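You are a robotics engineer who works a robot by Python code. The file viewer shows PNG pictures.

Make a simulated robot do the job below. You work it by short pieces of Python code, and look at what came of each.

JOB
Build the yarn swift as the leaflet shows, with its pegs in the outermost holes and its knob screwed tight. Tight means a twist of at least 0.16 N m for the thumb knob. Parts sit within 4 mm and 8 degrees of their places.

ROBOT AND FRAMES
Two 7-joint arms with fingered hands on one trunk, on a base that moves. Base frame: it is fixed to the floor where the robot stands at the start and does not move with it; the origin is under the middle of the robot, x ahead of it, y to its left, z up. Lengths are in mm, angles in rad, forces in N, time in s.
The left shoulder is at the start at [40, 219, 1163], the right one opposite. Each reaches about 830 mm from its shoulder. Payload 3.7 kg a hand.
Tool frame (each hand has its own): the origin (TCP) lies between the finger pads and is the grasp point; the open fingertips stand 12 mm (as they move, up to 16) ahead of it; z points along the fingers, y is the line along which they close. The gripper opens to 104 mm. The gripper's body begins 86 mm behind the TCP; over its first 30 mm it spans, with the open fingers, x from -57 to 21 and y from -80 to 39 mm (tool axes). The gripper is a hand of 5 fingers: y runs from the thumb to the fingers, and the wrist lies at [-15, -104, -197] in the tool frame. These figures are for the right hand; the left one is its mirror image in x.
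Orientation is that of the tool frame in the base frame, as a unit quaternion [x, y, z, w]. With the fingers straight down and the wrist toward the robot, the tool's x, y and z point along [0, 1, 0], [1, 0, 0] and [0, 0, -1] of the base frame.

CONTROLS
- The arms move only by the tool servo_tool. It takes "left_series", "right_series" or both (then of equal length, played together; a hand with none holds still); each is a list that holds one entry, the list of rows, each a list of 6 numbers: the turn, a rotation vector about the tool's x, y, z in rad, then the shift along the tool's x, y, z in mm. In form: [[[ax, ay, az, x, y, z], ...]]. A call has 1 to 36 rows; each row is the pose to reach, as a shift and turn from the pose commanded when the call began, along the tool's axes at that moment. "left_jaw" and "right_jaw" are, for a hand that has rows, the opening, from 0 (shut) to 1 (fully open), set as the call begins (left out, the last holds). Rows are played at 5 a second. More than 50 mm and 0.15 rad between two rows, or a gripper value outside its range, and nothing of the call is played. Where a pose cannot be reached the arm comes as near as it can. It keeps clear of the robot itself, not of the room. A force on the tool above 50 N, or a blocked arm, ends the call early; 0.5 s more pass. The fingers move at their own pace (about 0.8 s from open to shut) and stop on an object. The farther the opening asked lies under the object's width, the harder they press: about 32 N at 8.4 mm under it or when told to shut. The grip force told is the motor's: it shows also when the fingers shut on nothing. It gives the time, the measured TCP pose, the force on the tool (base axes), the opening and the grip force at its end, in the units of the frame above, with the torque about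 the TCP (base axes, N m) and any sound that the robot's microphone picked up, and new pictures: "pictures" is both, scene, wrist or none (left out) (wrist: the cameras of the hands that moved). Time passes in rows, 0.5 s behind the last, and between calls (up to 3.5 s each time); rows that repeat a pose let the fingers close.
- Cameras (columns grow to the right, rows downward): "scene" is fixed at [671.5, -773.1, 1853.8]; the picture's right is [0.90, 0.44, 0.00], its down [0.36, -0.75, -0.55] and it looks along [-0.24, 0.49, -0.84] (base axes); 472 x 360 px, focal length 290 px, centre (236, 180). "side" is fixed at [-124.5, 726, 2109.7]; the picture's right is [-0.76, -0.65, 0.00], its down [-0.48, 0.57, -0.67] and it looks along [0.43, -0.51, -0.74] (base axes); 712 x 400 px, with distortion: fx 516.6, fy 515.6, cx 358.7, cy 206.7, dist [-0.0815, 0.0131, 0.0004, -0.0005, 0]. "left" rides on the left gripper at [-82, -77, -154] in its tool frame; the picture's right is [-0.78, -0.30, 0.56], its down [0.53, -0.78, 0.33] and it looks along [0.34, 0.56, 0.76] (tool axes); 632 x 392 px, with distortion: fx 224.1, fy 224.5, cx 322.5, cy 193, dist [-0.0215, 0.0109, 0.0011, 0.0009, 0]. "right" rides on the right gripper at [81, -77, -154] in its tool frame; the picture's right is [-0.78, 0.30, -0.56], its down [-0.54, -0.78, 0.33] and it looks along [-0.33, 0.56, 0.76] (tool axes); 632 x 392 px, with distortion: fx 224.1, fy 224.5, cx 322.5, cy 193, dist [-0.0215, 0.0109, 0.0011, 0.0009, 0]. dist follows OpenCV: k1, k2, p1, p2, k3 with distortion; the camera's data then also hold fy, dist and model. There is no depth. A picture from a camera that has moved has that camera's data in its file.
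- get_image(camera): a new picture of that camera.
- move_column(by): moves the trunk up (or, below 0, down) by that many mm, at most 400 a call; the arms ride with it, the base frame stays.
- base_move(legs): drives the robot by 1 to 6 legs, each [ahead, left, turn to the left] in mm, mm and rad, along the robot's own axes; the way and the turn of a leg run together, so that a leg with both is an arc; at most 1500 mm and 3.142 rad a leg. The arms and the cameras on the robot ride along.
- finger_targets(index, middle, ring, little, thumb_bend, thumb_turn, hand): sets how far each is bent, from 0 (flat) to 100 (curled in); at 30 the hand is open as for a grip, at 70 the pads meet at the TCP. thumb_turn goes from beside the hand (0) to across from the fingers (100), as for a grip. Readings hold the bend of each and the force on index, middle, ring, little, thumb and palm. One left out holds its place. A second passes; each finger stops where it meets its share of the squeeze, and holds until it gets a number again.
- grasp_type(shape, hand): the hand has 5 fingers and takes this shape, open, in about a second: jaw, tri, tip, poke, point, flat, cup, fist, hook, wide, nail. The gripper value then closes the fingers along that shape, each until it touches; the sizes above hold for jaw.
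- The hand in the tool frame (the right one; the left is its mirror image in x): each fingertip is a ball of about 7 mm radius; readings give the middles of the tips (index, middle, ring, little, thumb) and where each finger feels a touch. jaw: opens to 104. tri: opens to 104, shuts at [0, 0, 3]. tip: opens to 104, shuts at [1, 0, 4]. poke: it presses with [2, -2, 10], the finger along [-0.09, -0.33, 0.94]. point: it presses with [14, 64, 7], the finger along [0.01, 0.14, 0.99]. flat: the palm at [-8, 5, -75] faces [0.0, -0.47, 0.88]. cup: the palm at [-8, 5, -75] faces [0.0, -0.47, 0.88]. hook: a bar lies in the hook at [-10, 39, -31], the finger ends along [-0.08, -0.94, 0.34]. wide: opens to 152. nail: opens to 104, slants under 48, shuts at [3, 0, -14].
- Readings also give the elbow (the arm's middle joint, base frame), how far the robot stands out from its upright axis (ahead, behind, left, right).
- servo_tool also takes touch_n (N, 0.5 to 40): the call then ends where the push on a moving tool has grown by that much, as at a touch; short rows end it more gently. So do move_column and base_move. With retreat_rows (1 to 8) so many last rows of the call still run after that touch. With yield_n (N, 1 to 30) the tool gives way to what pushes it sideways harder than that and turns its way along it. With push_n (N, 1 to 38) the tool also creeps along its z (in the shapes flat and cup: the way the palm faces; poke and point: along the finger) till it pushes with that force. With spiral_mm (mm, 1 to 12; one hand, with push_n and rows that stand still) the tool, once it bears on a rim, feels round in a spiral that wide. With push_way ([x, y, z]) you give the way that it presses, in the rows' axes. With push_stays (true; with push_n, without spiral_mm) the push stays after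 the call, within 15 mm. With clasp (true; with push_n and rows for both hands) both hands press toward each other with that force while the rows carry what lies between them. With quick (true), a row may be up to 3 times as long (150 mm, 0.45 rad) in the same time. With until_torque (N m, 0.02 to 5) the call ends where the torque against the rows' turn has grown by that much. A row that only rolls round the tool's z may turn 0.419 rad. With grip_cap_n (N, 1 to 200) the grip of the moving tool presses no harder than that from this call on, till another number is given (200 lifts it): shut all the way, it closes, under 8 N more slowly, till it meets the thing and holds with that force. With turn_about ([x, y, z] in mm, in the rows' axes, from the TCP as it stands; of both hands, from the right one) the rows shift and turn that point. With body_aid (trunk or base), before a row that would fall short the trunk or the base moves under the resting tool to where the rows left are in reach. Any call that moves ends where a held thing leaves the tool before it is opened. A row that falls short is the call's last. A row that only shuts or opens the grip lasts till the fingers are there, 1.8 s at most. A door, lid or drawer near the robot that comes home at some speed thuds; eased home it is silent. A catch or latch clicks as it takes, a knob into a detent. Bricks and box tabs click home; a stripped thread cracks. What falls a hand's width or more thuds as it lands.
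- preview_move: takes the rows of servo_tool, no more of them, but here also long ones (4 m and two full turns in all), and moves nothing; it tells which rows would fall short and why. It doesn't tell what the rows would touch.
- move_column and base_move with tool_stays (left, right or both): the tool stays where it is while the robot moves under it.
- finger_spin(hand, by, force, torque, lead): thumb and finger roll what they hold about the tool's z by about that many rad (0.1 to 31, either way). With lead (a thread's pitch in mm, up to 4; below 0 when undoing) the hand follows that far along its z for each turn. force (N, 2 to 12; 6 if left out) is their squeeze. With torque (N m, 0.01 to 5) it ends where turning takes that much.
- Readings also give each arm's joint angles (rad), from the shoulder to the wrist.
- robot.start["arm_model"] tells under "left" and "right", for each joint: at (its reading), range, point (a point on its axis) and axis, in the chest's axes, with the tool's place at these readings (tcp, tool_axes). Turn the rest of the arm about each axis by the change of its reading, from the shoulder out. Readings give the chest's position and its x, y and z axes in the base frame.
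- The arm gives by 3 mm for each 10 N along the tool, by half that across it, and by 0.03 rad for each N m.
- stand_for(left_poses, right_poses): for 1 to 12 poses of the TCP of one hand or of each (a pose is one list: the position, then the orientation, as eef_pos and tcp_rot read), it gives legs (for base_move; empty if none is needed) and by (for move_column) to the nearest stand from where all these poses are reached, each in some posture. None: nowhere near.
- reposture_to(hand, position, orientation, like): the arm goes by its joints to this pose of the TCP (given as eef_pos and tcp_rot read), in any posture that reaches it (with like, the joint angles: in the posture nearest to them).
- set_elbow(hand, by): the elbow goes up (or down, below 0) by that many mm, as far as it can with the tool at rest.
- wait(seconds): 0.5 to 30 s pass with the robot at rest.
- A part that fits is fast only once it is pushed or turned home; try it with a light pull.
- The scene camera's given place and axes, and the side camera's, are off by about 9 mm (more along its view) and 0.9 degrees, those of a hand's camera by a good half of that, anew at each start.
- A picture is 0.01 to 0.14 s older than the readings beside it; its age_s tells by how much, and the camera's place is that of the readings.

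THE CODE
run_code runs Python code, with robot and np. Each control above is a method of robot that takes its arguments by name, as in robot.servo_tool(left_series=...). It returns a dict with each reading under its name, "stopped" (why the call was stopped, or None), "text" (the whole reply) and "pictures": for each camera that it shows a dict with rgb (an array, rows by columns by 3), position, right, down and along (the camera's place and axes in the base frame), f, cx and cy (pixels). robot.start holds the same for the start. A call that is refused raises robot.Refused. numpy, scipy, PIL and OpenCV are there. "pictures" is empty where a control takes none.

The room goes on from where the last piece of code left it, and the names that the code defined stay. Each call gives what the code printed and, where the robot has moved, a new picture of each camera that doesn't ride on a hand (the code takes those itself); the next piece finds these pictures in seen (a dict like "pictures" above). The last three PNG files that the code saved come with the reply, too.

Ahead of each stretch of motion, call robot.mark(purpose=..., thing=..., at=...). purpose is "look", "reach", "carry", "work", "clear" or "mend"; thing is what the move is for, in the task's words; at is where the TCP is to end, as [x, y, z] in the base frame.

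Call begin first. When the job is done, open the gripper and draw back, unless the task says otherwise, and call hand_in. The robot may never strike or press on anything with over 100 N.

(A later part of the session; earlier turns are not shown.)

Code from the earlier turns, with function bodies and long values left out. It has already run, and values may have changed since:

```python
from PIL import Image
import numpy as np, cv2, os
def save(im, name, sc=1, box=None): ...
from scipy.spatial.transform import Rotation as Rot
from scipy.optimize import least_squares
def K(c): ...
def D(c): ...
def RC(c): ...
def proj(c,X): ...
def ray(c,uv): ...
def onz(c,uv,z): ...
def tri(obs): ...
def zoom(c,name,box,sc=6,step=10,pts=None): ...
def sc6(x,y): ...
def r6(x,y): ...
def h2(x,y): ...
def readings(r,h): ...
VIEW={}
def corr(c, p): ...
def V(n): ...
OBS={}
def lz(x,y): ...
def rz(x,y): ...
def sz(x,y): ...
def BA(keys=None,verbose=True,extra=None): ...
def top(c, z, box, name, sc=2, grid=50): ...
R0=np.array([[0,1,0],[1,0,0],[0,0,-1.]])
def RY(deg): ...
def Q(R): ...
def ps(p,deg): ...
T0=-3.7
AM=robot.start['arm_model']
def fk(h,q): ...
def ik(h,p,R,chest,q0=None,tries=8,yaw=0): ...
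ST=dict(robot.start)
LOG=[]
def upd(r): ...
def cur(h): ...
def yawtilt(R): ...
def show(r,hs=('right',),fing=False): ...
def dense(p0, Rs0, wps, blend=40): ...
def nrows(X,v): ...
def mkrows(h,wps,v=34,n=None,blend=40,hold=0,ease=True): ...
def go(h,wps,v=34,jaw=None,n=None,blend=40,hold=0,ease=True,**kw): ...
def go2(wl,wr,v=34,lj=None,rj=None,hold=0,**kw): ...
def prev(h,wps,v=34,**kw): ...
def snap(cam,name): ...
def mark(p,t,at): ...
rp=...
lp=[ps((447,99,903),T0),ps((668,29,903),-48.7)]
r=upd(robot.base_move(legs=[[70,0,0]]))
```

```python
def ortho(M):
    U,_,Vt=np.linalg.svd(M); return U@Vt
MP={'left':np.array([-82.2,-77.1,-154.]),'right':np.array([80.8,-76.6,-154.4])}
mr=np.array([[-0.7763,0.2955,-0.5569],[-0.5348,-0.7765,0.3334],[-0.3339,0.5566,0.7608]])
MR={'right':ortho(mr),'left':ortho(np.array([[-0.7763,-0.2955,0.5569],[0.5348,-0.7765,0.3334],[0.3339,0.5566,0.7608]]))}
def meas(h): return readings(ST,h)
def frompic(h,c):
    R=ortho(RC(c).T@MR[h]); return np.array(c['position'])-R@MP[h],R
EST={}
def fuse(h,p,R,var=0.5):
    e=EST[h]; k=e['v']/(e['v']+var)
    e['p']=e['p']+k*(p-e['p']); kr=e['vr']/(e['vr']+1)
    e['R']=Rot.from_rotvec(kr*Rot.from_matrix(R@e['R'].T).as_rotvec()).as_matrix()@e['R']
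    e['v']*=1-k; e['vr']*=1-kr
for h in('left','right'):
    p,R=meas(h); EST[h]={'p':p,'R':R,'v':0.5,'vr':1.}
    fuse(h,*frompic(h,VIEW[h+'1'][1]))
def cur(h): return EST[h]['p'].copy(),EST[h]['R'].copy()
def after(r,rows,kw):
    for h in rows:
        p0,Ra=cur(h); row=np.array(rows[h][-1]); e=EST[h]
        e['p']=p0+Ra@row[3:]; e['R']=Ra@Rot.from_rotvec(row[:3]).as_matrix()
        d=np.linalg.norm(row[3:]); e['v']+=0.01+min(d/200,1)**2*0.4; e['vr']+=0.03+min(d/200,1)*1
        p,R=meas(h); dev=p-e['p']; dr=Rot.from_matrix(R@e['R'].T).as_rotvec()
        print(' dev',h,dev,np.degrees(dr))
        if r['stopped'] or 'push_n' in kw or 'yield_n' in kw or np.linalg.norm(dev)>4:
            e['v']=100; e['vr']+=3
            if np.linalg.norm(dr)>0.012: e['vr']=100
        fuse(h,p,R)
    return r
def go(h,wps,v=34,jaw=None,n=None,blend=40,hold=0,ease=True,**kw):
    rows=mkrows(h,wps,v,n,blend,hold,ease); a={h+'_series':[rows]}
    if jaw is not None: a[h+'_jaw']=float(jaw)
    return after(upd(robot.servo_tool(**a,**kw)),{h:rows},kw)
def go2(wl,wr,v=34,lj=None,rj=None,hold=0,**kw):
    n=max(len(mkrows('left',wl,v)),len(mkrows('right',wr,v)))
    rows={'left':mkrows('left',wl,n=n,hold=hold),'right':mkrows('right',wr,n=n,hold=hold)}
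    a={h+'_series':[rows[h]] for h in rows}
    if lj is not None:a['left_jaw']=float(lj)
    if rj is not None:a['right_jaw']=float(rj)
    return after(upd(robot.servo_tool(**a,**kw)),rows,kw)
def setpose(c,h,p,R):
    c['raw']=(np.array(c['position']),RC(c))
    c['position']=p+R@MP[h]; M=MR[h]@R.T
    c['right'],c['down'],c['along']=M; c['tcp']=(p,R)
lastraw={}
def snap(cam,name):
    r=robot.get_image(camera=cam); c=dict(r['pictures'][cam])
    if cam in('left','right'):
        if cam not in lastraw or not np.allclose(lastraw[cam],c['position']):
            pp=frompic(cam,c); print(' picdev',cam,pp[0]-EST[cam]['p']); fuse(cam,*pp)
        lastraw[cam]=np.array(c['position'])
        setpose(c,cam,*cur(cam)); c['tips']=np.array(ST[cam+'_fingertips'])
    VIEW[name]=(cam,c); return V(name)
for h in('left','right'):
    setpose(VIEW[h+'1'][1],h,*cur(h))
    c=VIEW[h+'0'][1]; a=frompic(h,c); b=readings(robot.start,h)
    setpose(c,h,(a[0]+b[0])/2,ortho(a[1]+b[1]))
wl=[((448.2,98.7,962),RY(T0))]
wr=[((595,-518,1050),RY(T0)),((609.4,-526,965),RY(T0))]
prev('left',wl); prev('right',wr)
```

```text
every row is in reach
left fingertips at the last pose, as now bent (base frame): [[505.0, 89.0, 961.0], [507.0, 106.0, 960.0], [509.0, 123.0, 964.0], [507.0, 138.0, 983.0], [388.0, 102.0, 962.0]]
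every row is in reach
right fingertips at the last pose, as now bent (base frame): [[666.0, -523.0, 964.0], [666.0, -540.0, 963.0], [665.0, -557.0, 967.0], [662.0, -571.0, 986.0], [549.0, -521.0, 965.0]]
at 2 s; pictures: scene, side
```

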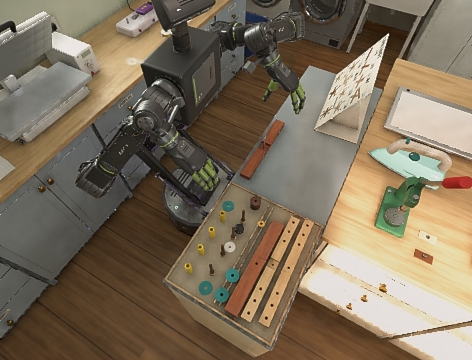

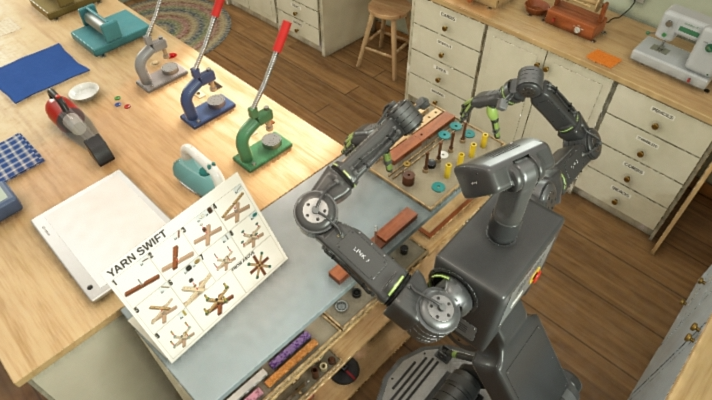

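```python
mark('reach','base bar with spindle',(448,99,902))
r=go2(wl,wr,lj=0.62,rj=0.52); show(r,('left','right'),True)
snap('left','left2'); snap('right','right2')
save(V('left2'),'l.png',2.4); save(V('right2'),'r.png',2.4)
```

```text
dev left [-0.9 -1.5  1.7] [-0.25 -0.24  0.3 ]
 dev right [0.  0.4 3.3] [ 0.08 -0.08  0.3 ]
t 5.5 stopped None
left [447.69  97.85 962.97] ypr [-3.52 -0.15 -0.14] F [0.7, 0.5, 0.5] M [0.01, 0.0, -0.03] w 66.0 grip 0.1 elb [362.3, 411.8, 1178.0] q [1.642, 0.723, -1.644, 2.428, 0.939, -1.566, 1.665]
  tips [[-5.4, 39.1, 3.2], [10.7, 38.8, 3.5], [26.3, 39.4, -0.1], [43.6, 42.6, -12.1], [1.3, -39.6, 2.4]] ff [0.0, 0.0, 0.0, 0.1, 0.1, 0.1] bend [45.0, 45.0, 45.0, 44.0, 44.0, 100.0]
right [ 609.4  -525.77  966.88] ypr [-3.52 -0.05  0.05] F [0.0, 0.7, 0.3] M [-0.02, 0.01, 0.01] w 52.8 grip 0.0 elb [215.5, -511.6, 1224.3] q [-0.901, 1.925, 0.651, 1.344, 1.801, -0.709, 0.08]
  tips [[5.6, 34.0, 3.5], [-11.0, 34.0, 4.4], [-26.9, 34.8, 0.5], [-42.9, 35.8, -11.9], [-0.3, -35.0, 2.1]] ff [0.0, 0.1, 0.0, 0.1, 0.0, 0.1] bend [49.0, 49.0, 49.0, 49.0, 50.0, 100.0]
  >> left joints allow a turn about the tool's z of [4.363, -1.396]
  >> right joints allow a turn about the tool's z of [1.92, -0.698]
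 picdev left [-0.36  0.88  1.66]
 picdev right [-0.63 -0.2   0.26]
at 5 s; pictures: scene, side, l.png, r.png
```

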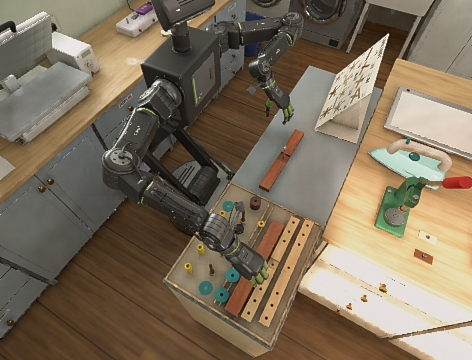

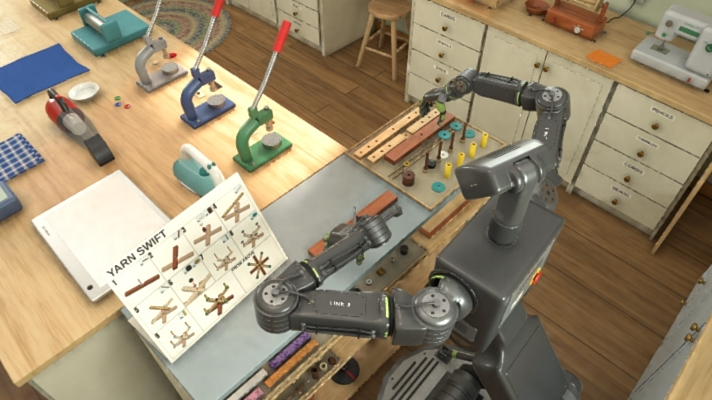

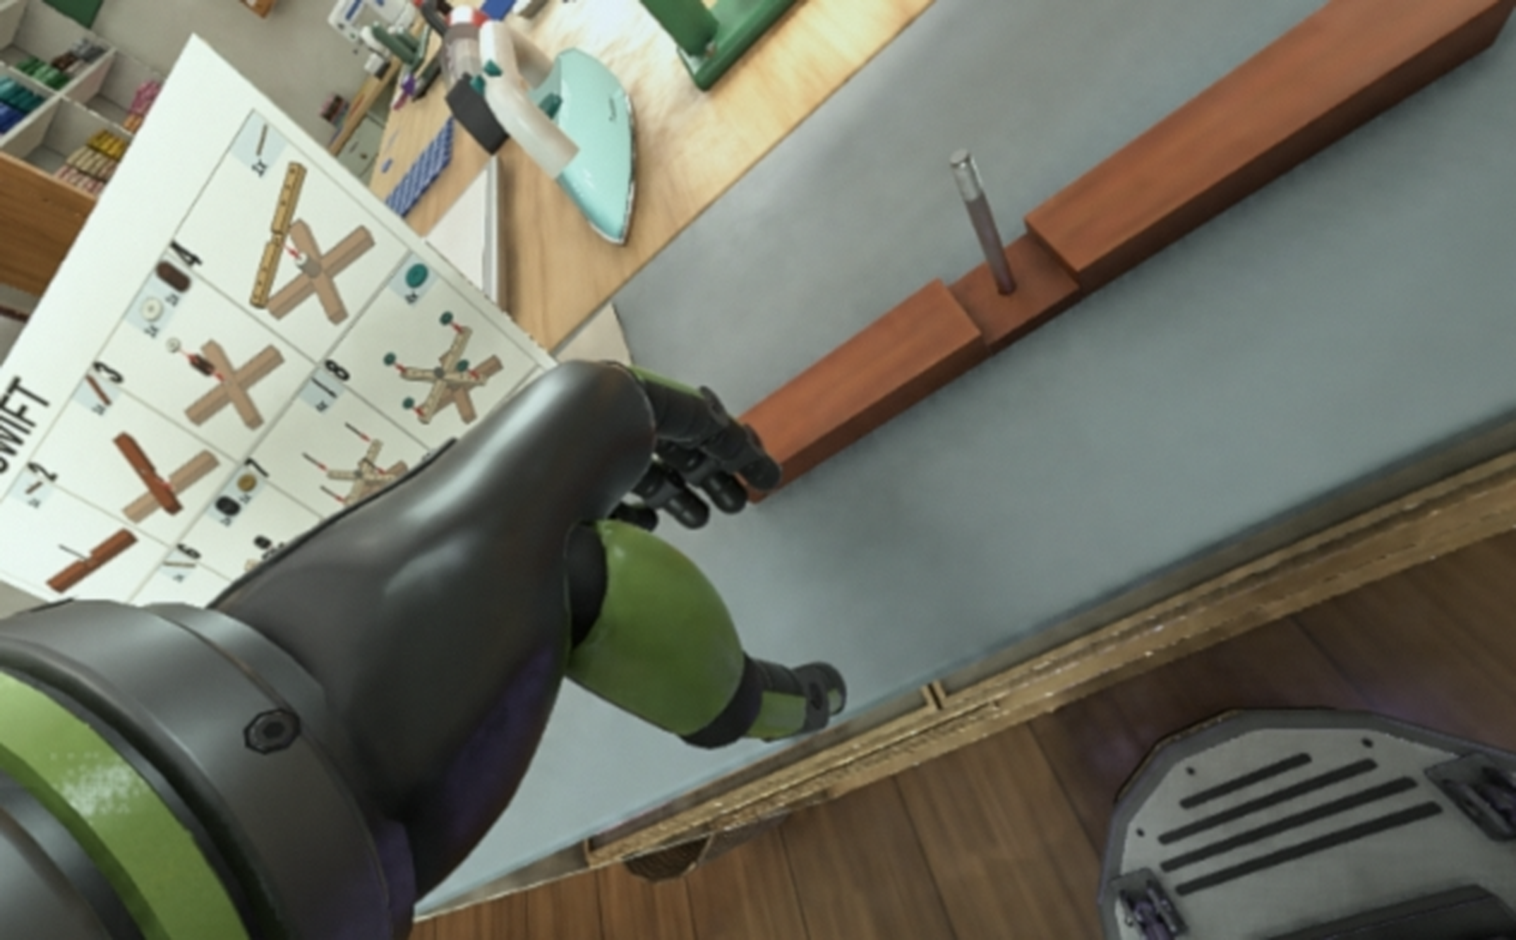

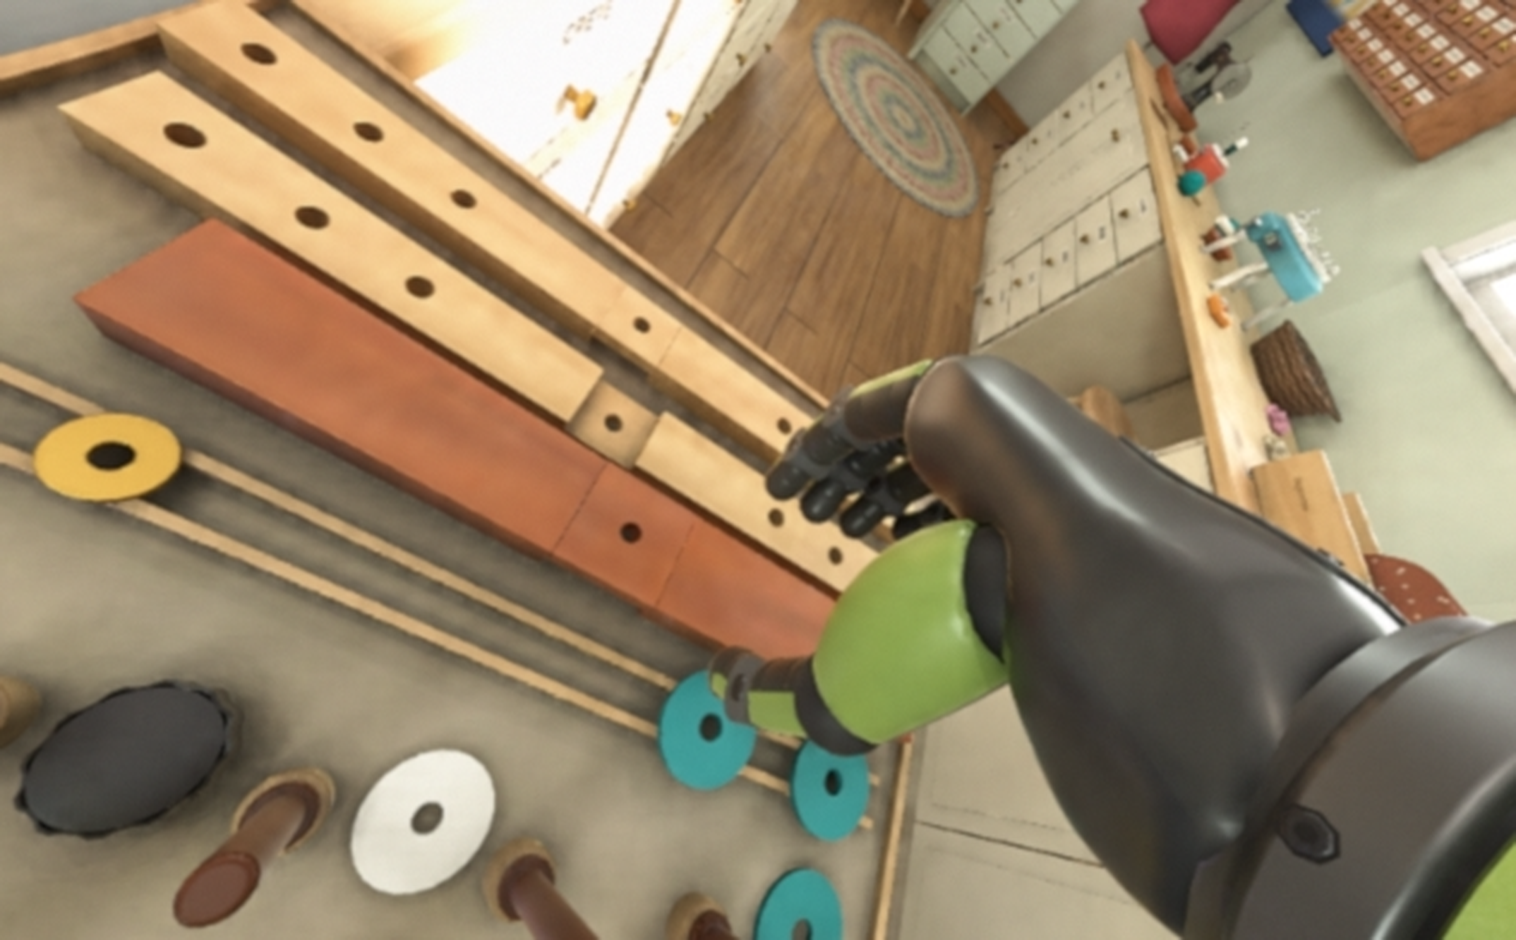

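```python
snap('scene','scene2'); snap('side','side2')
Lc=np.asarray(V('left2')['rgb']).astype(np.uint8)
M=cv2.getRotationMatrix2D((115,140),-52,5); M[:,2]+=np.array([700-115,520-140])
Image.fromarray(cv2.warpAffine(Lc,M,(1400,1000),flags=cv2.INTER_LANCZOS4)).save('leaf.png')
zoom(V('left2'),'l.png',(300,50,480,220),7)
top(V('scene2'),910,(380,800,-680,200),'t1.png',1.7)
```

```text
at 5 s; pictures: leaf.png, l.png, t1.png
```

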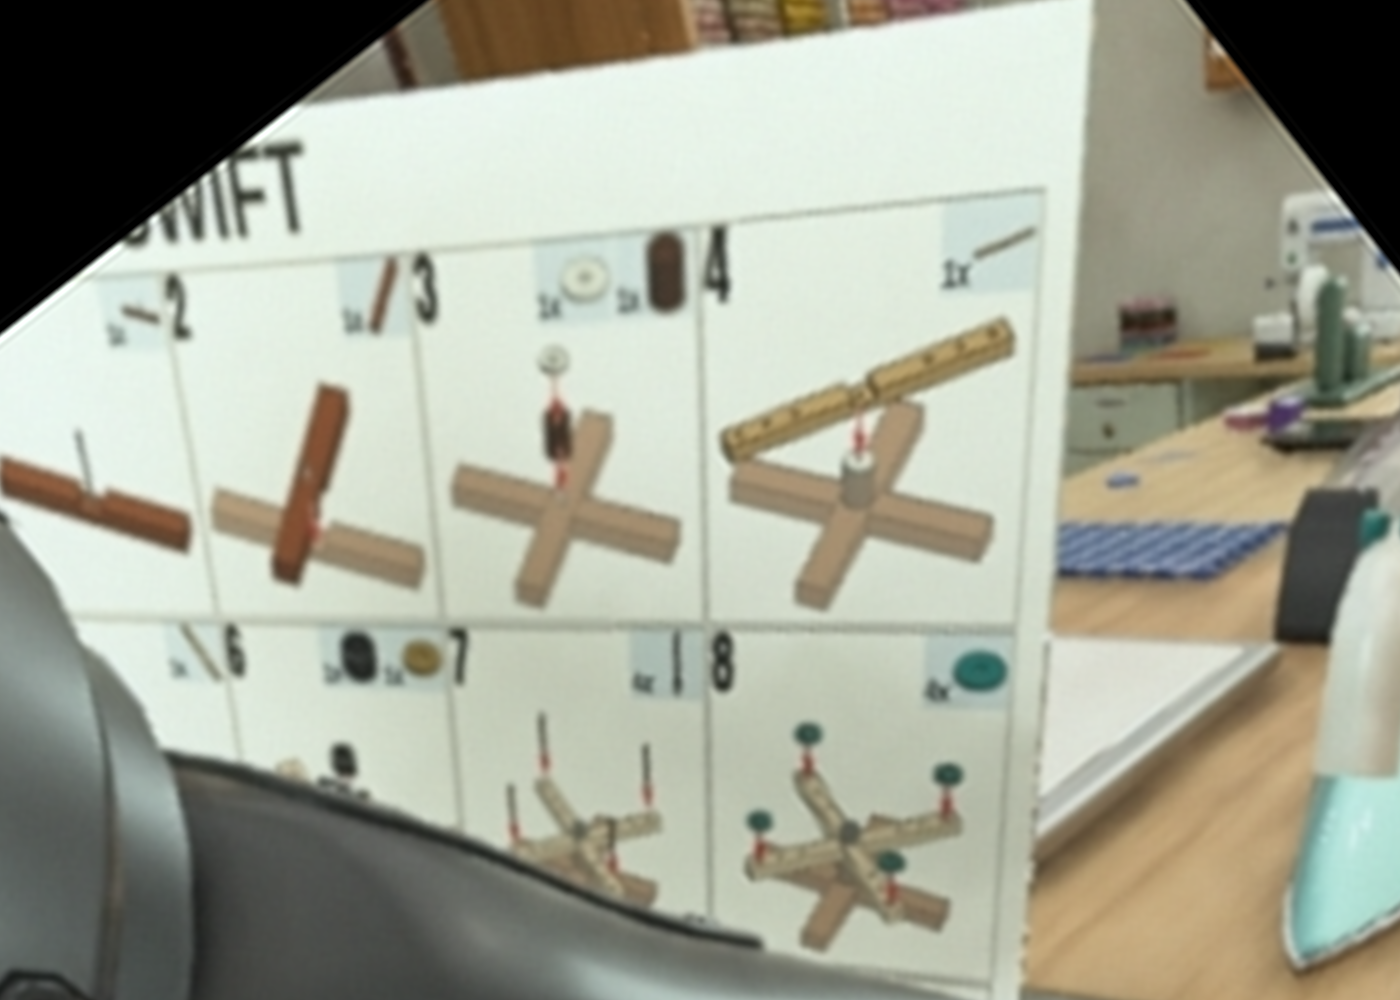

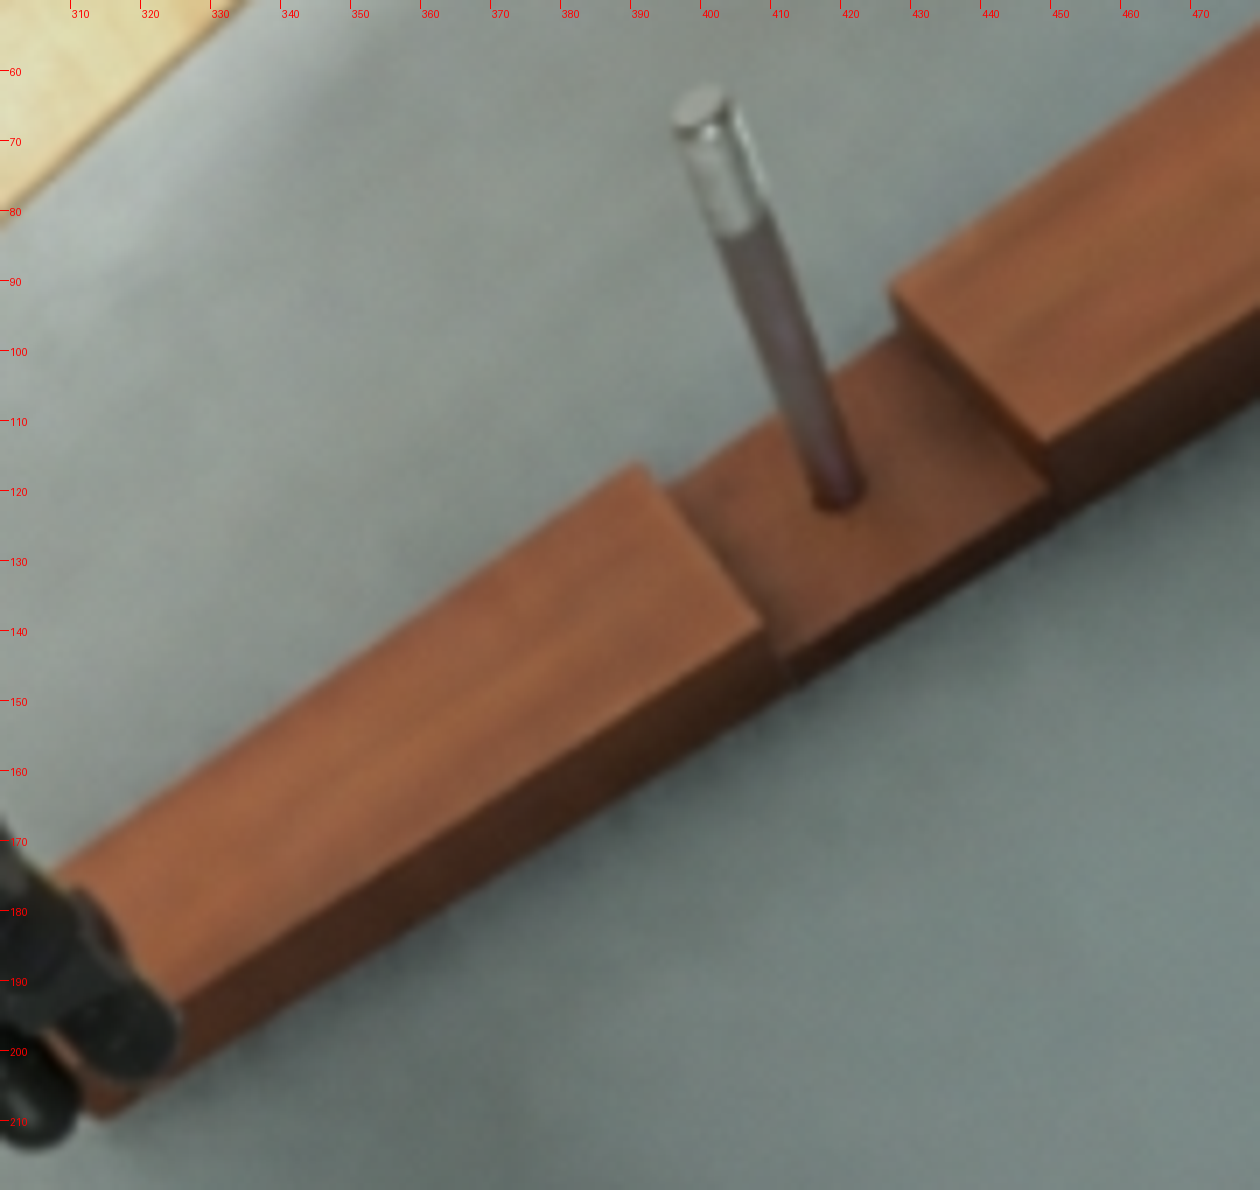

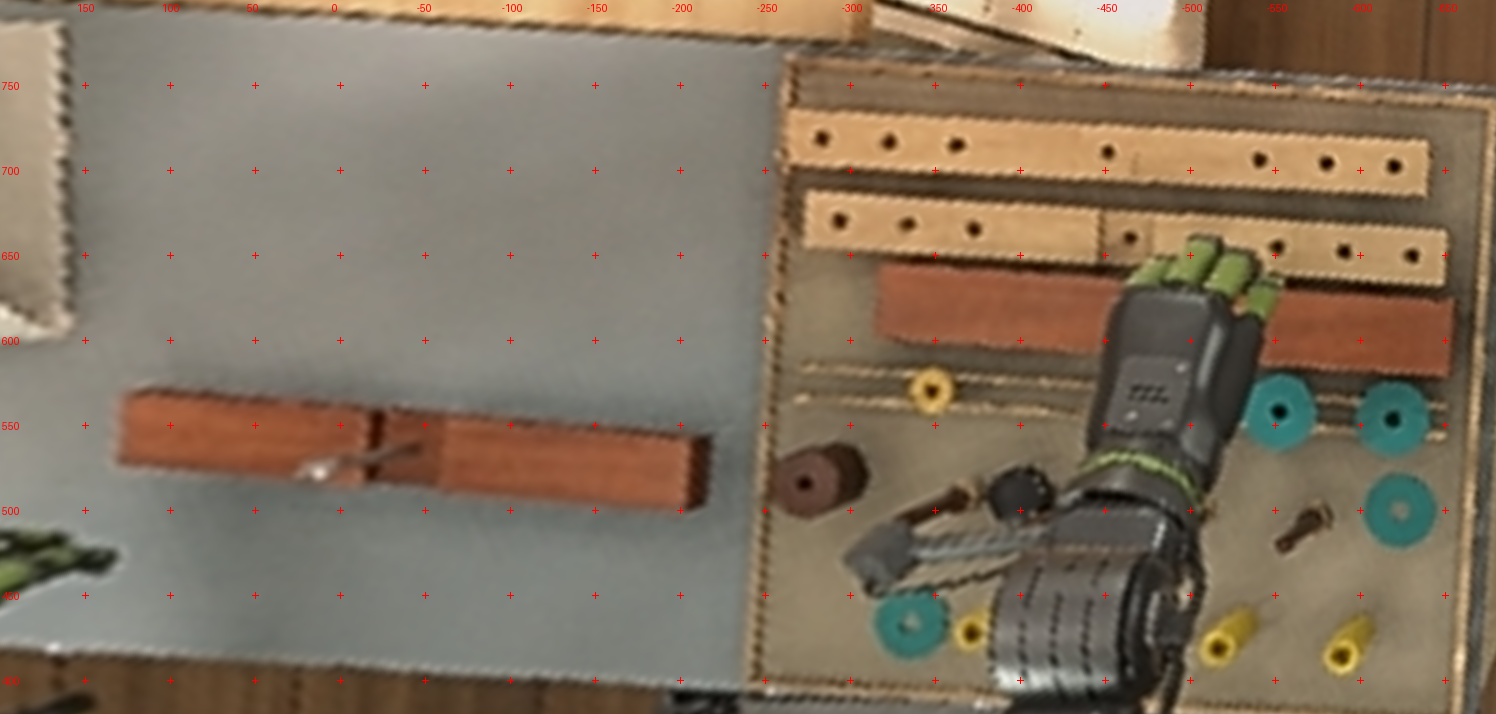

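```python
from scipy.ndimage import map_coordinates, gaussian_filter
from scipy.optimize import minimize
def samp(c,uv):
    if 'coef' not in c or c['coef'] is None:
        c['coef']=np.asarray(c['rgb']).astype(float)
    im=c['coef']; sh=uv.shape[:-1]; uv=uv.reshape(-1,2)
    return np.stack([map_coordinates(im[...,k],[uv[:,1]-.5,uv[:,0]-.5],order=1,mode='nearest') for k in range(3)],-1).reshape(sh+(3,))
def circ(c,X,r,search=3,fitr=True,arc=None,w=None,N=48,iters=4,ax=None,dark=False):
    # fit a horizontal circle to edges along radial profiles; returns centre, radius, rms, n
    X=np.array(X,float); ang=np.linspace(0,2*np.pi,N,endpoint=False) if arc is None else np.radians(np.concatenate([np.arange(a,b,360/N) for a,b in arc]))
    e1,e2=(np.array([1.,0,0]),np.array([0,1.,0])) if ax is None else ax
    dirs=np.outer(np.cos(ang),e1)+np.outer(np.sin(ang),e2)
    mmpx=np.linalg.norm(X-c['position'])/c['f']
    for it in range(iters):
        sr=search if it<2 else max(1.5*mmpx,1.2)
        t=np.linspace(-sr,sr,41); h=0.6*mmpx
        def prof(o):
            Pp=X+dirs[:,None,:]*np.maximum(r+t+o,0)[None,:,None]
            return samp(c,proj(c,Pp.reshape(-1,3)).reshape(len(ang),len(t),2))
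        dd=prof(h)-prof(-h)
        g=np.maximum(dd.sum(-1),0) if dark else np.linalg.norm(dd,axis=-1)
        g2=np.maximum(g-0.6*g.max(1,keepdims=True),0)+1e-9
        im=g.argmax(1); g2=g2*(np.abs(t[None]-t[im][:,None])<1.6*mmpx)
        te=(g2*t).sum(1)/g2.sum(1); wt=np.minimum(g.max(1)/np.median(g.max(1)+1e-6),1)
        A=np.c_[np.cos(ang),np.sin(ang),np.ones(len(ang))][:,:3 if fitr else 2]
        s=least_squares(lambda p:(A@p-te)*wt,np.zeros(A.shape[1]),loss='cauchy',f_scale=0.35*mmpx)
        X=X+s.x[0]*e1+s.x[1]*e2
        if fitr: r=r+s.x[2]
    return X,r,float(np.median(np.abs(s.fun)))
def setobs(k,n,uv):
    OBS[k]=[o for o in OBS.get(k,[]) if o[0]!=n]+[(n,tuple(uv))]
def addc(k,n,X,r,**kw):
    c=V(n); Xc,rr,e=circ(c,X,r,**kw); setobs(k,n,proj(c,Xc)[0]); print(k,n,Xc,round(rr,2),round(e,2)); return Xc
def p24(x,y): return (x/2.4,y/2.4)
man={'right2':{'armA1':p24(185,135),'armA2':p24(312,217),'armA3':p24(419,287),'armAh':p24(613,423),'armA4':p24(776,517),'armA5':p24(836,555),'armB1':p24(258,53),'armB2':p24(368,131),'armB3':p24(463,199),'armBh':p24(642,325),'armB4':p24(784,426),'bar2h':p24(631,532),'brass':p24(110,456),'white':p24(427,818),'disc3':p24(710,728),'disc4':p24(833,783)},
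'left1':{'armA1':h2(952,237),'armA2':h2(998,207),'armA3':h2(1047,179),'armAh':h2(1174,112),'armB1':h2(908,212),'armB2':h2(949,186),'armB3':h2(993,159),'armBh':h2(1104,89),'brass':h2(1107,272),'spacer':h2(1082,351)},
'left0':{'armA1':h2(900,195),'armA2':h2(945,169),'armA3':h2(988,144),'armAh':h2(1095,81),'armB1':h2(868,178),'armB2':h2(904,153),'armB3':h2(942,128),'armBh':h2(1039,62),'brass':h2(1034,222),'spacer':h2(1008,288),'bar2h':h2(1188,65),'disc1':h2(1163,352)},
'right1':{'spacer':h2(470,303),'disc1':h2(456,422),'brass':h2(541,317),'white':h2(612,430),'armA1':h2(544,225),'armA2':h2(572,248),'armA3':h2(598,271),'armB1':h2(553,194),'armB2':h2(579,218),'armB3':h2(604,241),'disc3':h2(686,427),'sl1':h2(540,435),'sl2':h2(605,479),'sl3':h2(664,517)},
'right0':{'spacer':r6(441,405),'disc1':r6(405,724),'brass':r6(625,462),'white':r6(820,776),'bar2h':r6(957,590),'armA1':r6(623,214),'armA2':r6(701,282),'armA3':r6(776,348),'armAh':r6(923,496),'armB1':r6(647,134),'armB2':r6(721,201),'armB3':r6(794,266),'armBh':r6(946,401),'sl1':r6(637,749),'sl2':r6(811,880),'sl3':r6(969,996)},
'scene0':{'spacer':sc6(604,186),'disc1':sc6(440,215),'brass':sc6(637,323),'white':sc6(449,461),'bar2h':sc6(609,561),'armA1':sc6(830,314),'armA2':sc6(803,370),'armA3':sc6(775,426),'armAh':sc6(706,567),'armA4':sc6(633,713),'armA5':sc6(598,783),'armB1':sc6(914,332),'armB2':sc6(889,388),'armB3':sc6(863,447),'armBh':sc6(802,586),'armB4':sc6(733,740),'sl1':sc6(403,258),'sl2':sc6(339,356),'sl3':sc6(270,462),'sl4':sc6(197,575),'disc2':sc6(304,708),'disc3':sc6(465,632),'disc4':sc6(400,747)}}
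ZR={'arm':(911,4.5),'armAh':(903.5,4.3),'bar2h':(916,4.3),'bra':(905,12.5),'whi':(899,19),'spa':(932,4.3),'disc1':(899.5,21.5),'disc2':(899.5,21.5),'dis':(906,21.5),'sl':(952,5.5)}
def zr(k):
    for q in (k,k[:3],k[:2]):
        if q in ZR: return ZR[q]
for n,d in man.items():
    for k,uv in d.items():
        z,rr=zr(k); c=V(n); X=onz(c,uv,z)
        big=rr>10
        if n=='scene0' and not big or (n in('right0','right1') and k[:3] in('arm','bar')):
            # small blob: darkness centroid
            im=np.asarray(c['rgb']).astype(float).sum(-1); u,v=uv
            for it in range(3):
                yy,xx=np.mgrid[int(v)-4:int(v)+5,int(u)-4:int(u)+5]; d2=np.hypot(xx+.5-u,yy+.5-v)
                pa=im[yy,xx]; rad=2.2; bg=np.median(pa[(d2>rad)&(d2<rad+1)]) if k[:2]!='sl' else np.percentile(pa[d2<3],75)
                ww=np.maximum(bg-pa-0.15*(bg-pa.min()),0)*(d2<rad)
                u,v=(ww*(xx+.5)).sum()/ww.sum(),(ww*(yy+.5)).sum()/ww.sum()
            setobs(k,n,(u,v))
        else:
            Xc,r2,e=circ(c,X,rr,search=2.5,dark=not big); setobs(k,n,proj(c,Xc)[0])
            if n=='right2' or big: print(n,k,Xc,round(r2,2),round(e,2),(proj(c,Xc)[0]-uv).round(1))
def l7(x,y): return (300+x/7,50+y/7)
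OBS['sp_top2']=[('left2',l7(699,107))]; 
BA([k for k in OBS if len(OBS[k])>=2 and k not in('trayNL','trayFL')])
```

```text
right2 armA1 [ 671.29 -297.43  911.  ] 4.63 0.03 [0.2 0.3]
right2 armA2 [ 668.83 -336.52  911.  ] 4.58 0.05 [0.3 0.3]
right2 armA3 [ 666.41 -375.35  911.  ] 4.58 0.05 [0.6 0.1]
right2 armAh [ 660.81 -462.73  903.5 ] 3.89 0.06 [0.4 0.2]
right2 armA4 [ 655.57 -550.05  911.  ] 4.37 0.06 [0.3 0.5]
right2 armA5 [ 653.15 -588.88  911.  ] 4.29 0.05 [-0.   0.6]
right2 armB1 [ 719.04 -286.88  911.  ] 4.5 0.05 [0.6 0.4]
right2 armB2 [ 716.97 -325.9   911.  ] 4.5 0.04 [0.5 0.5]
right2 armB3 [ 714.95 -364.84  911.  ] 4.44 0.05 [0.4 0.2]
right2 armBh [ 710.61 -452.44  911.  ] 3.86 0.05 [0.1 0.2]
right2 armB4 [ 706.1  -539.72  911.  ] 4.3 0.09 [0.3 0.2]
right2 bar2h [ 614.38 -486.85  916.  ] 4.05 0.05 [0.2 0.5]
right2 brass [ 572.48 -348.14  905.  ] 12.59 0.06 [0.9 0.2]
right2 white [ 510.52 -468.6   899.  ] 18.38 0.04 [0.4 0.4]
right2 disc3 [ 560.13 -550.    906.  ] 21.38 0.14 [0.5 0. ]
right2 disc4 [ 556.31 -615.9   906.  ] 21.41 0.07 [ 0.3 -0.1]
left1 brass [ 569.79 -344.75  905.  ] 12.96 0.27 [-0.1  0.3]
left0 brass [ 569.9  -346.04  905.  ] 12.96 0.25 [0.1 0.3]
left0 disc1 [ 431.08 -330.26  899.5 ] 21.92 0.17 [-0.   0.3]
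right1 disc1 [ 429.53 -330.81  899.5 ] 21.53 0.12 [0.2 0.5]
right1 brass [ 568.54 -345.97  905.  ] 13.01 0.22 [0.7 0.1]
right1 white [ 504.84 -467.34  899.  ] 18.91 0.17 [ 0.6 -0.2]
right1 disc3 [ 555.78 -550.52  906.  ] 22.09 0.3 [1.2 0.2]
right0 disc1 [ 429.3  -331.43  899.5 ] 21.66 0.25 [0.  0.4]
right0 brass [ 568.79 -346.29  905.  ] 12.87 0.34 [ 0.1 -0. ]
right0 white [ 504.83 -467.63  899.  ] 19.03 0.25 [-0.1 -0.1]
scene0 disc1 [ 431.63 -332.08  899.5 ] 22.3 0.65 [-0.1  0.4]
scene0 brass [ 574.55 -344.42  905.  ] 8.85 1.08 [1.6 0.2]
scene0 white [ 506.17 -468.7   899.  ] 18.89 0.42 [-0.   0.1]
scene0 disc2 [ 498.08 -621.62  899.5 ] 21.78 0.21 [0.1 0. ]
scene0 disc3 [ 557.78 -551.41  906.  ] 21.99 0.36 [0.2 0.1]
scene0 disc4 [ 553.79 -618.52  906.  ] 22.03 0.26 [0.2 0.3]
spacer [ 518.6  -286.25  925.66] [('left1', [0.0, -0.2]), ('left0', [0.0, 0.3]), ('right1', [0.1, -0.2]), ('right0', [-0.1, 0.0]), ('scene0', [-0.2, 0.1])]
disc1 [ 430.52 -333.31  892.21] [('left0', [0.1, 0.3]), ('right1', [0.3, -0.3]), ('right0', [-0.1, 0.1]), ('scene0', [0.1, -0.1])]
brass [ 570.95 -347.47  898.82] [('right2', [0.0, -0.0]), ('left1', [-0.1, -0.4]), ('left0', [-0.1, 0.2]), ('right1', [0.0, -0.2]), ('right0', [-0.1, 0.2]), ('scene0', [-1.3, -0.1])]
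bar2h [ 614.53 -489.46  911.28] [('right2', [0.0, -0.0]), ('left0', [0.0, -0.0]), ('right0', [-0.1, 0.0]), ('scene0', [0.1, -0.0])]
armAh [ 662.86 -464.58  896.33] [('right2', [-0.2, -0.0]), ('left1', [0.1, -0.2]), ('left0', [-0.1, 0.1]), ('right0', [0.1, 0.1]), ('scene0', [0.1, 0.2])]
armBh [ 713.99 -453.74  904.21] [('right2', [-0.1, 0.0]), ('left1', [0.2, -0.4]), ('left0', [-0.3, 0.2]), ('right0', [-0.1, 0.1]), ('scene0', [0.0, 0.0])]
armA1 [ 672.19 -294.71  904.44] [('right2', [-0.0, 0.0]), ('left1', [0.1, -0.3]), ('left0', [-0.1, 0.3]), ('right1', [0.0, -0.2]), ('right0', [-0.1, 0.1]), ('scene0', [0.0, 0.1])]
armB1 [ 721.17 -283.6   904.3 ] [('right2', [-0.0, -0.0]), ('left1', [0.0, -0.2]), ('left0', [-0.0, 0.2]), ('right1', [0.2, 0.0]), ('right0', [-0.1, 0.0]), ('scene0', [0.0, 0.1])]
peg1top [ 506.16 -365.56  976.41] [('left0', [-0.0, 0.1]), ('right0', [0.1, -0.0]), ('scene0', [0.0, -0.0])]
sl1 [ 437.19 -391.84  945.53] [('right1', [0.1, -0.2]), ('right0', [-0.1, 0.2]), ('scene0', [-0.1, -0.1])]
white [ 507.81 -471.72  891.93] [('right2', [-0.0, 0.0]), ('right1', [0.1, -0.2]), ('right0', [-0.0, 0.3]), ('scene0', [0.3, 0.1])]
spintop [439.12 -19.06 973.  ] [('left0', [0.1, 0.0]), ('scene0', [0.1, -0.1])]
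spinbase [437.66 -19.86 892.39] [('left0', [0.0, -0.2]), ('right0', [-0.1, 0.1])]
b1_far [ 451.45 -189.49  902.36] [('left0', [-0.1, 0.2]), ('right0', [0.2, -0.1]), ('scene0', [-0.2, 0.1])]
b1_near [ 408.04 -187.13  904.95] [('left0', [-0.2, 0.2]), ('right0', [0.3, 0.1]), ('scene0', [-0.1, -0.4])]
b1_n1 [458.34 -42.9  903.05] [('left0', [0.1, -0.6]), ('right0', [-0.3, 0.1])]
b1_n2 [417.38 -40.13 902.64] [('left0', [-0.0, 0.0]), ('right0', [0.0, -0.0])]
b1_n3 [418.62   6.22 900.11] [('left0', [-0.1, 0.4]), ('right0', [0.2, -0.1])]
armA2 [ 670.11 -334.73  904.24] [('right2', [-0.0, 0.0]), ('left1', [0.1, -0.3]), ('left0', [-0.1, 0.2]), ('right1', [-0.0, -0.1]), ('right0', [-0.1, 0.1]), ('scene0', [-0.0, 0.0])]
armA3 [ 667.73 -374.75  904.56] [('right2', [-0.0, 0.0]), ('left1', [0.2, -0.3]), ('left0', [-0.2, 0.3]), ('right1', [0.1, -0.1]), ('right0', [-0.1, 0.1]), ('scene0', [-0.0, 0.1])]
armA4 [ 657.92 -554.76  904.63] [('right2', [0.0, 0.0]), ('scene0', [0.1, -0.0])]
armA5 [ 655.55 -594.7   904.94] [('right2', [0.0, 0.0]), ('scene0', [0.1, -0.0])]
armB2 [ 719.37 -323.63  904.35] [('right2', [-0.0, -0.0]), ('left1', [0.1, -0.2]), ('left0', [-0.0, 0.2]), ('right1', [0.0, -0.0]), ('right0', [-0.0, 0.1]), ('scene0', [0.1, 0.1])]
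armB3 [ 717.51 -363.71  904.45] [('right2', [0.0, 0.0]), ('left1', [0.1, -0.2]), ('left0', [-0.1, 0.1]), ('right1', [0.0, -0.1]), ('right0', [-0.2, -0.0]), ('scene0', [-0.0, 0.0])]
armB4 [ 710.08 -543.95  904.25] [('right2', [0.0, 0.1]), ('scene0', [0.1, -0.1])]
disc3 [ 559.56 -555.53  899.38] [('right2', [0.0, 0.0]), ('right1', [-0.1, -0.1]), ('scene0', [0.0, 0.0])]
disc4 [ 556.   -623.59  899.57] [('right2', [-0.0, 0.0]), ('scene0', [0.1, 0.0])]
sl2 [ 433.24 -461.58  945.66] [('right1', [0.2, -0.2]), ('right0', [-0.1, 0.3]), ('scene0', [0.0, -0.1])]
sl3 [ 429.77 -531.8   945.13] [('right1', [0.2, -0.2]), ('right0', [-0.2, 0.3]), ('scene0', [0.1, -0.1])]
left [-0.31  0.23 -0.45] [-2.11  0.19 -4.48]
right [-0.14 -0.07 -0.35] [-1.48  2.64  2.37]
scene [-0.46 -0.03 -0.35] [ 3.48  3.01 -5.11]
side [-0. -0. -0.] [ 0. -0. -0.]
at 5 s; pictures: none, as the robot has not moved
```

```python
def ballpts(c,X,r,N=40):
    d=X-c['position']; Ld=np.linalg.norm(d); d/=Ld
    a=np.cross(d,c['down']);a/=np.linalg.norm(a); b=np.cross(d,a)
    t=np.linspace(0,2*np.pi,N,endpoint=False)
    return proj(c,X+r*(np.outer(np.cos(t),a)+np.outer(np.sin(t),b)))
def tipov(n,name,box,sc=8,r=7):
    c=V(n); p,R=c['tcp']; pts=np.vstack([ballpts(c,p+R@t,r) for t in c['tips']])
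    zoom(c,name,box,sc,pts=pts)
tipov('right2','r.png',(280,165,400,325),7); tipov('left2','l.png',(250,165,370,325),7); tipov('right1','r1.png',(265,155,385,345),6)
```

```text
at 5 s; pictures: r.png, l.png, r1.png
```

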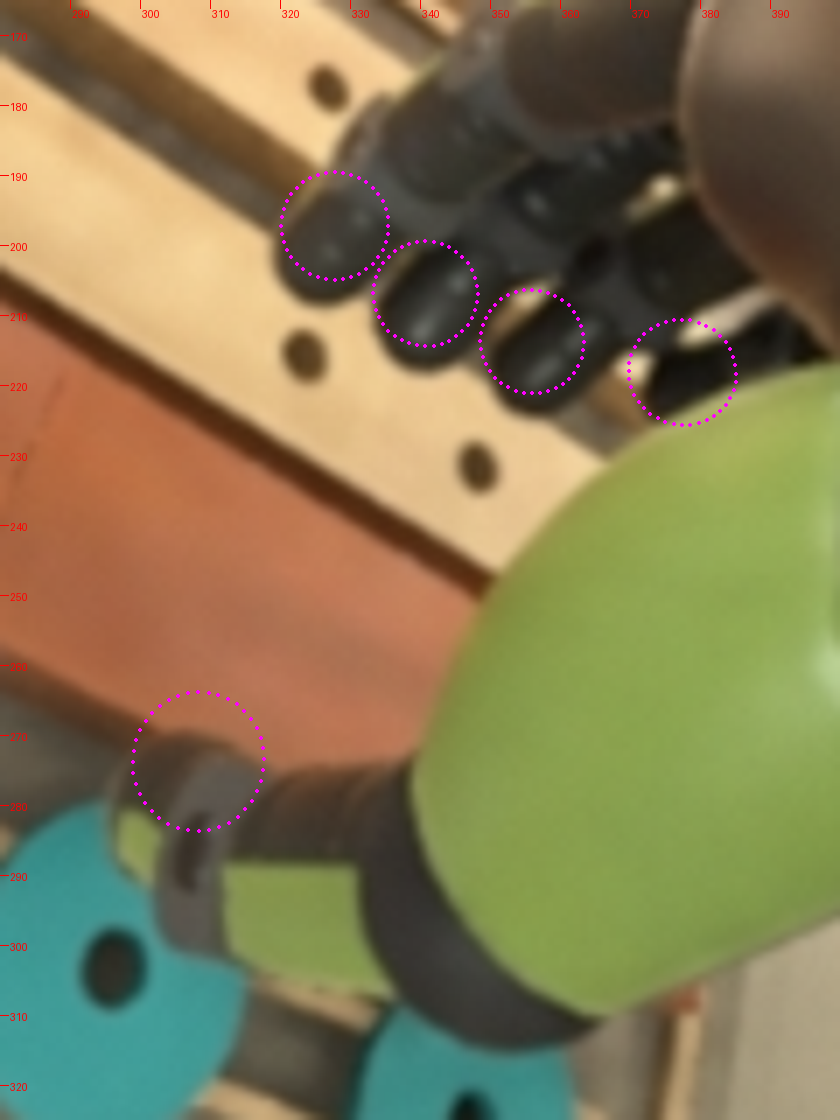

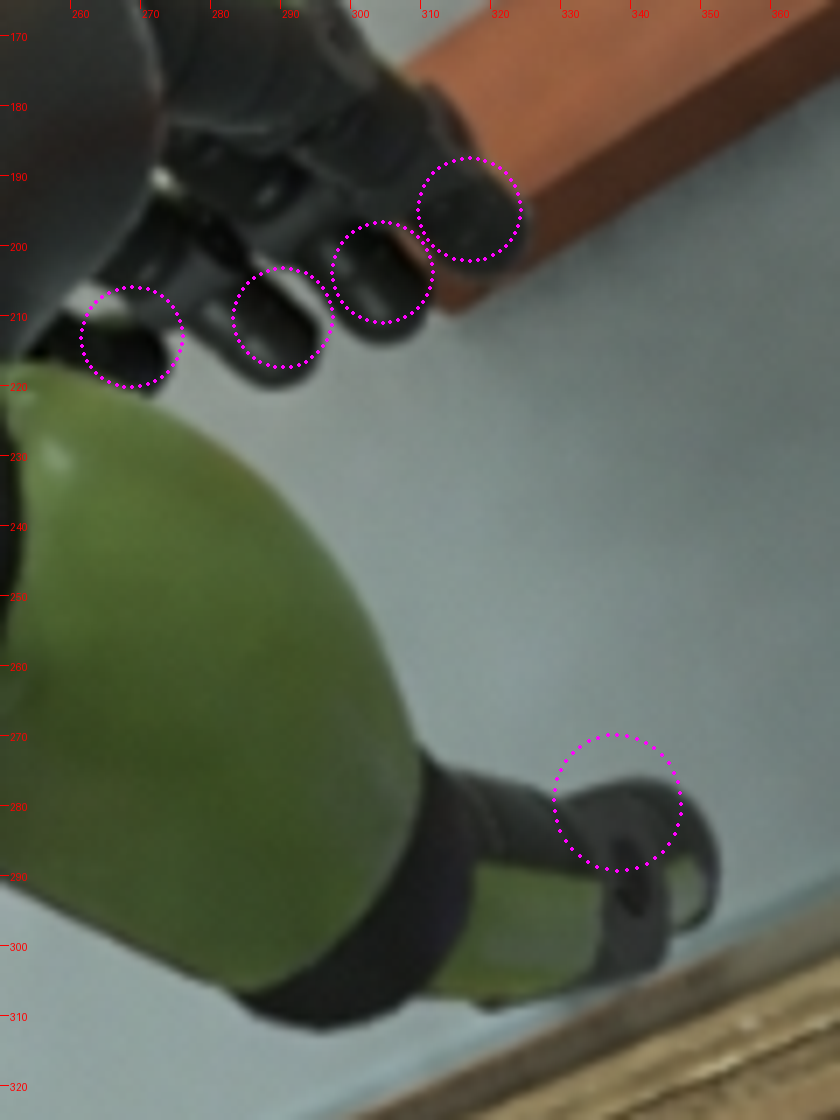

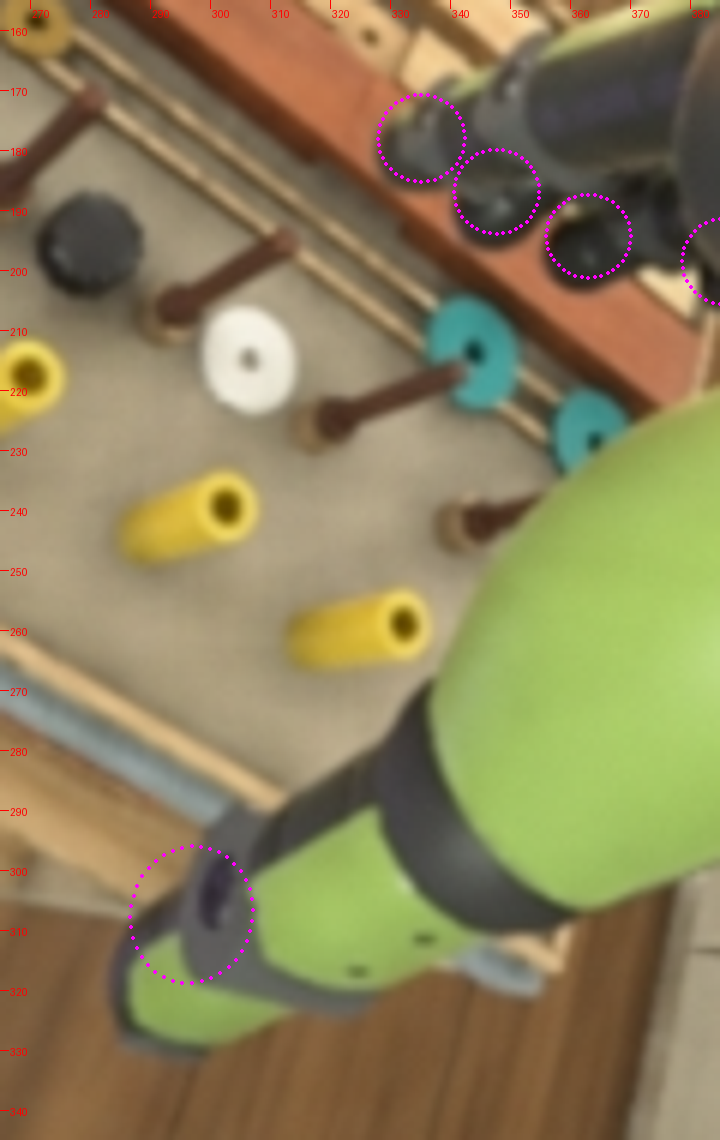

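```python
c=V('left2')
for z in (902,904,906):
    A=[onz(c,l7(*q),z) for q in [(637,458),(765,622),(888,284),(1046,443)]]
    print(z,[a[:2] for a in A], np.linalg.norm(A[0]-A[1]),np.linalg.norm(A[2]-A[3]),np.linalg.norm(A[0]-A[2]),np.linalg.norm(A[1]-A[3]), np.mean(A,0), onz(c,l7(838,490),z-11))
print(top(c,904,(480,600,-230,150),'t1.png',4,grid=20).shape)
top(V('right2'),911.3,(560,740,-620,-270),'t2.png',4.3,grid=20)
top(V('right2'),904.4,(560,740,-620,-270),'t3.png',4.3,grid=20);
```

```text
902 [array([559.67, -14.92]), array([516.04, -12.25]), array([555.64, -60.56]), array([512.15, -57.22])] 43.70719568061421 43.611271767878804 45.81002899408306 45.13314994611275 [535.88 -36.24 902.  ] [536.43 -35.94 891.  ]
904 [array([557.88, -14.59]), array([514.65, -11.94]), array([553.89, -59.81]), array([510.8, -56.5])] 43.3099233564492 43.214871334832786 45.39364317007509 44.722916548687586 [534.31 -35.71 904.  ] [534.93 -35.44 893.  ]
906 [array([556.1 , -14.26]), array([513.26, -11.64]), array([552.14, -59.07]), array([509.45, -55.79])] 42.91265103228397 42.81847090178678 44.9772573460671 44.312683151262426 [532.74 -35.19 906.  ] [533.43 -34.94 895.  ]
(480, 1520, 3)
at 5 s; pictures: t1.png, t2.png, t3.png
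```

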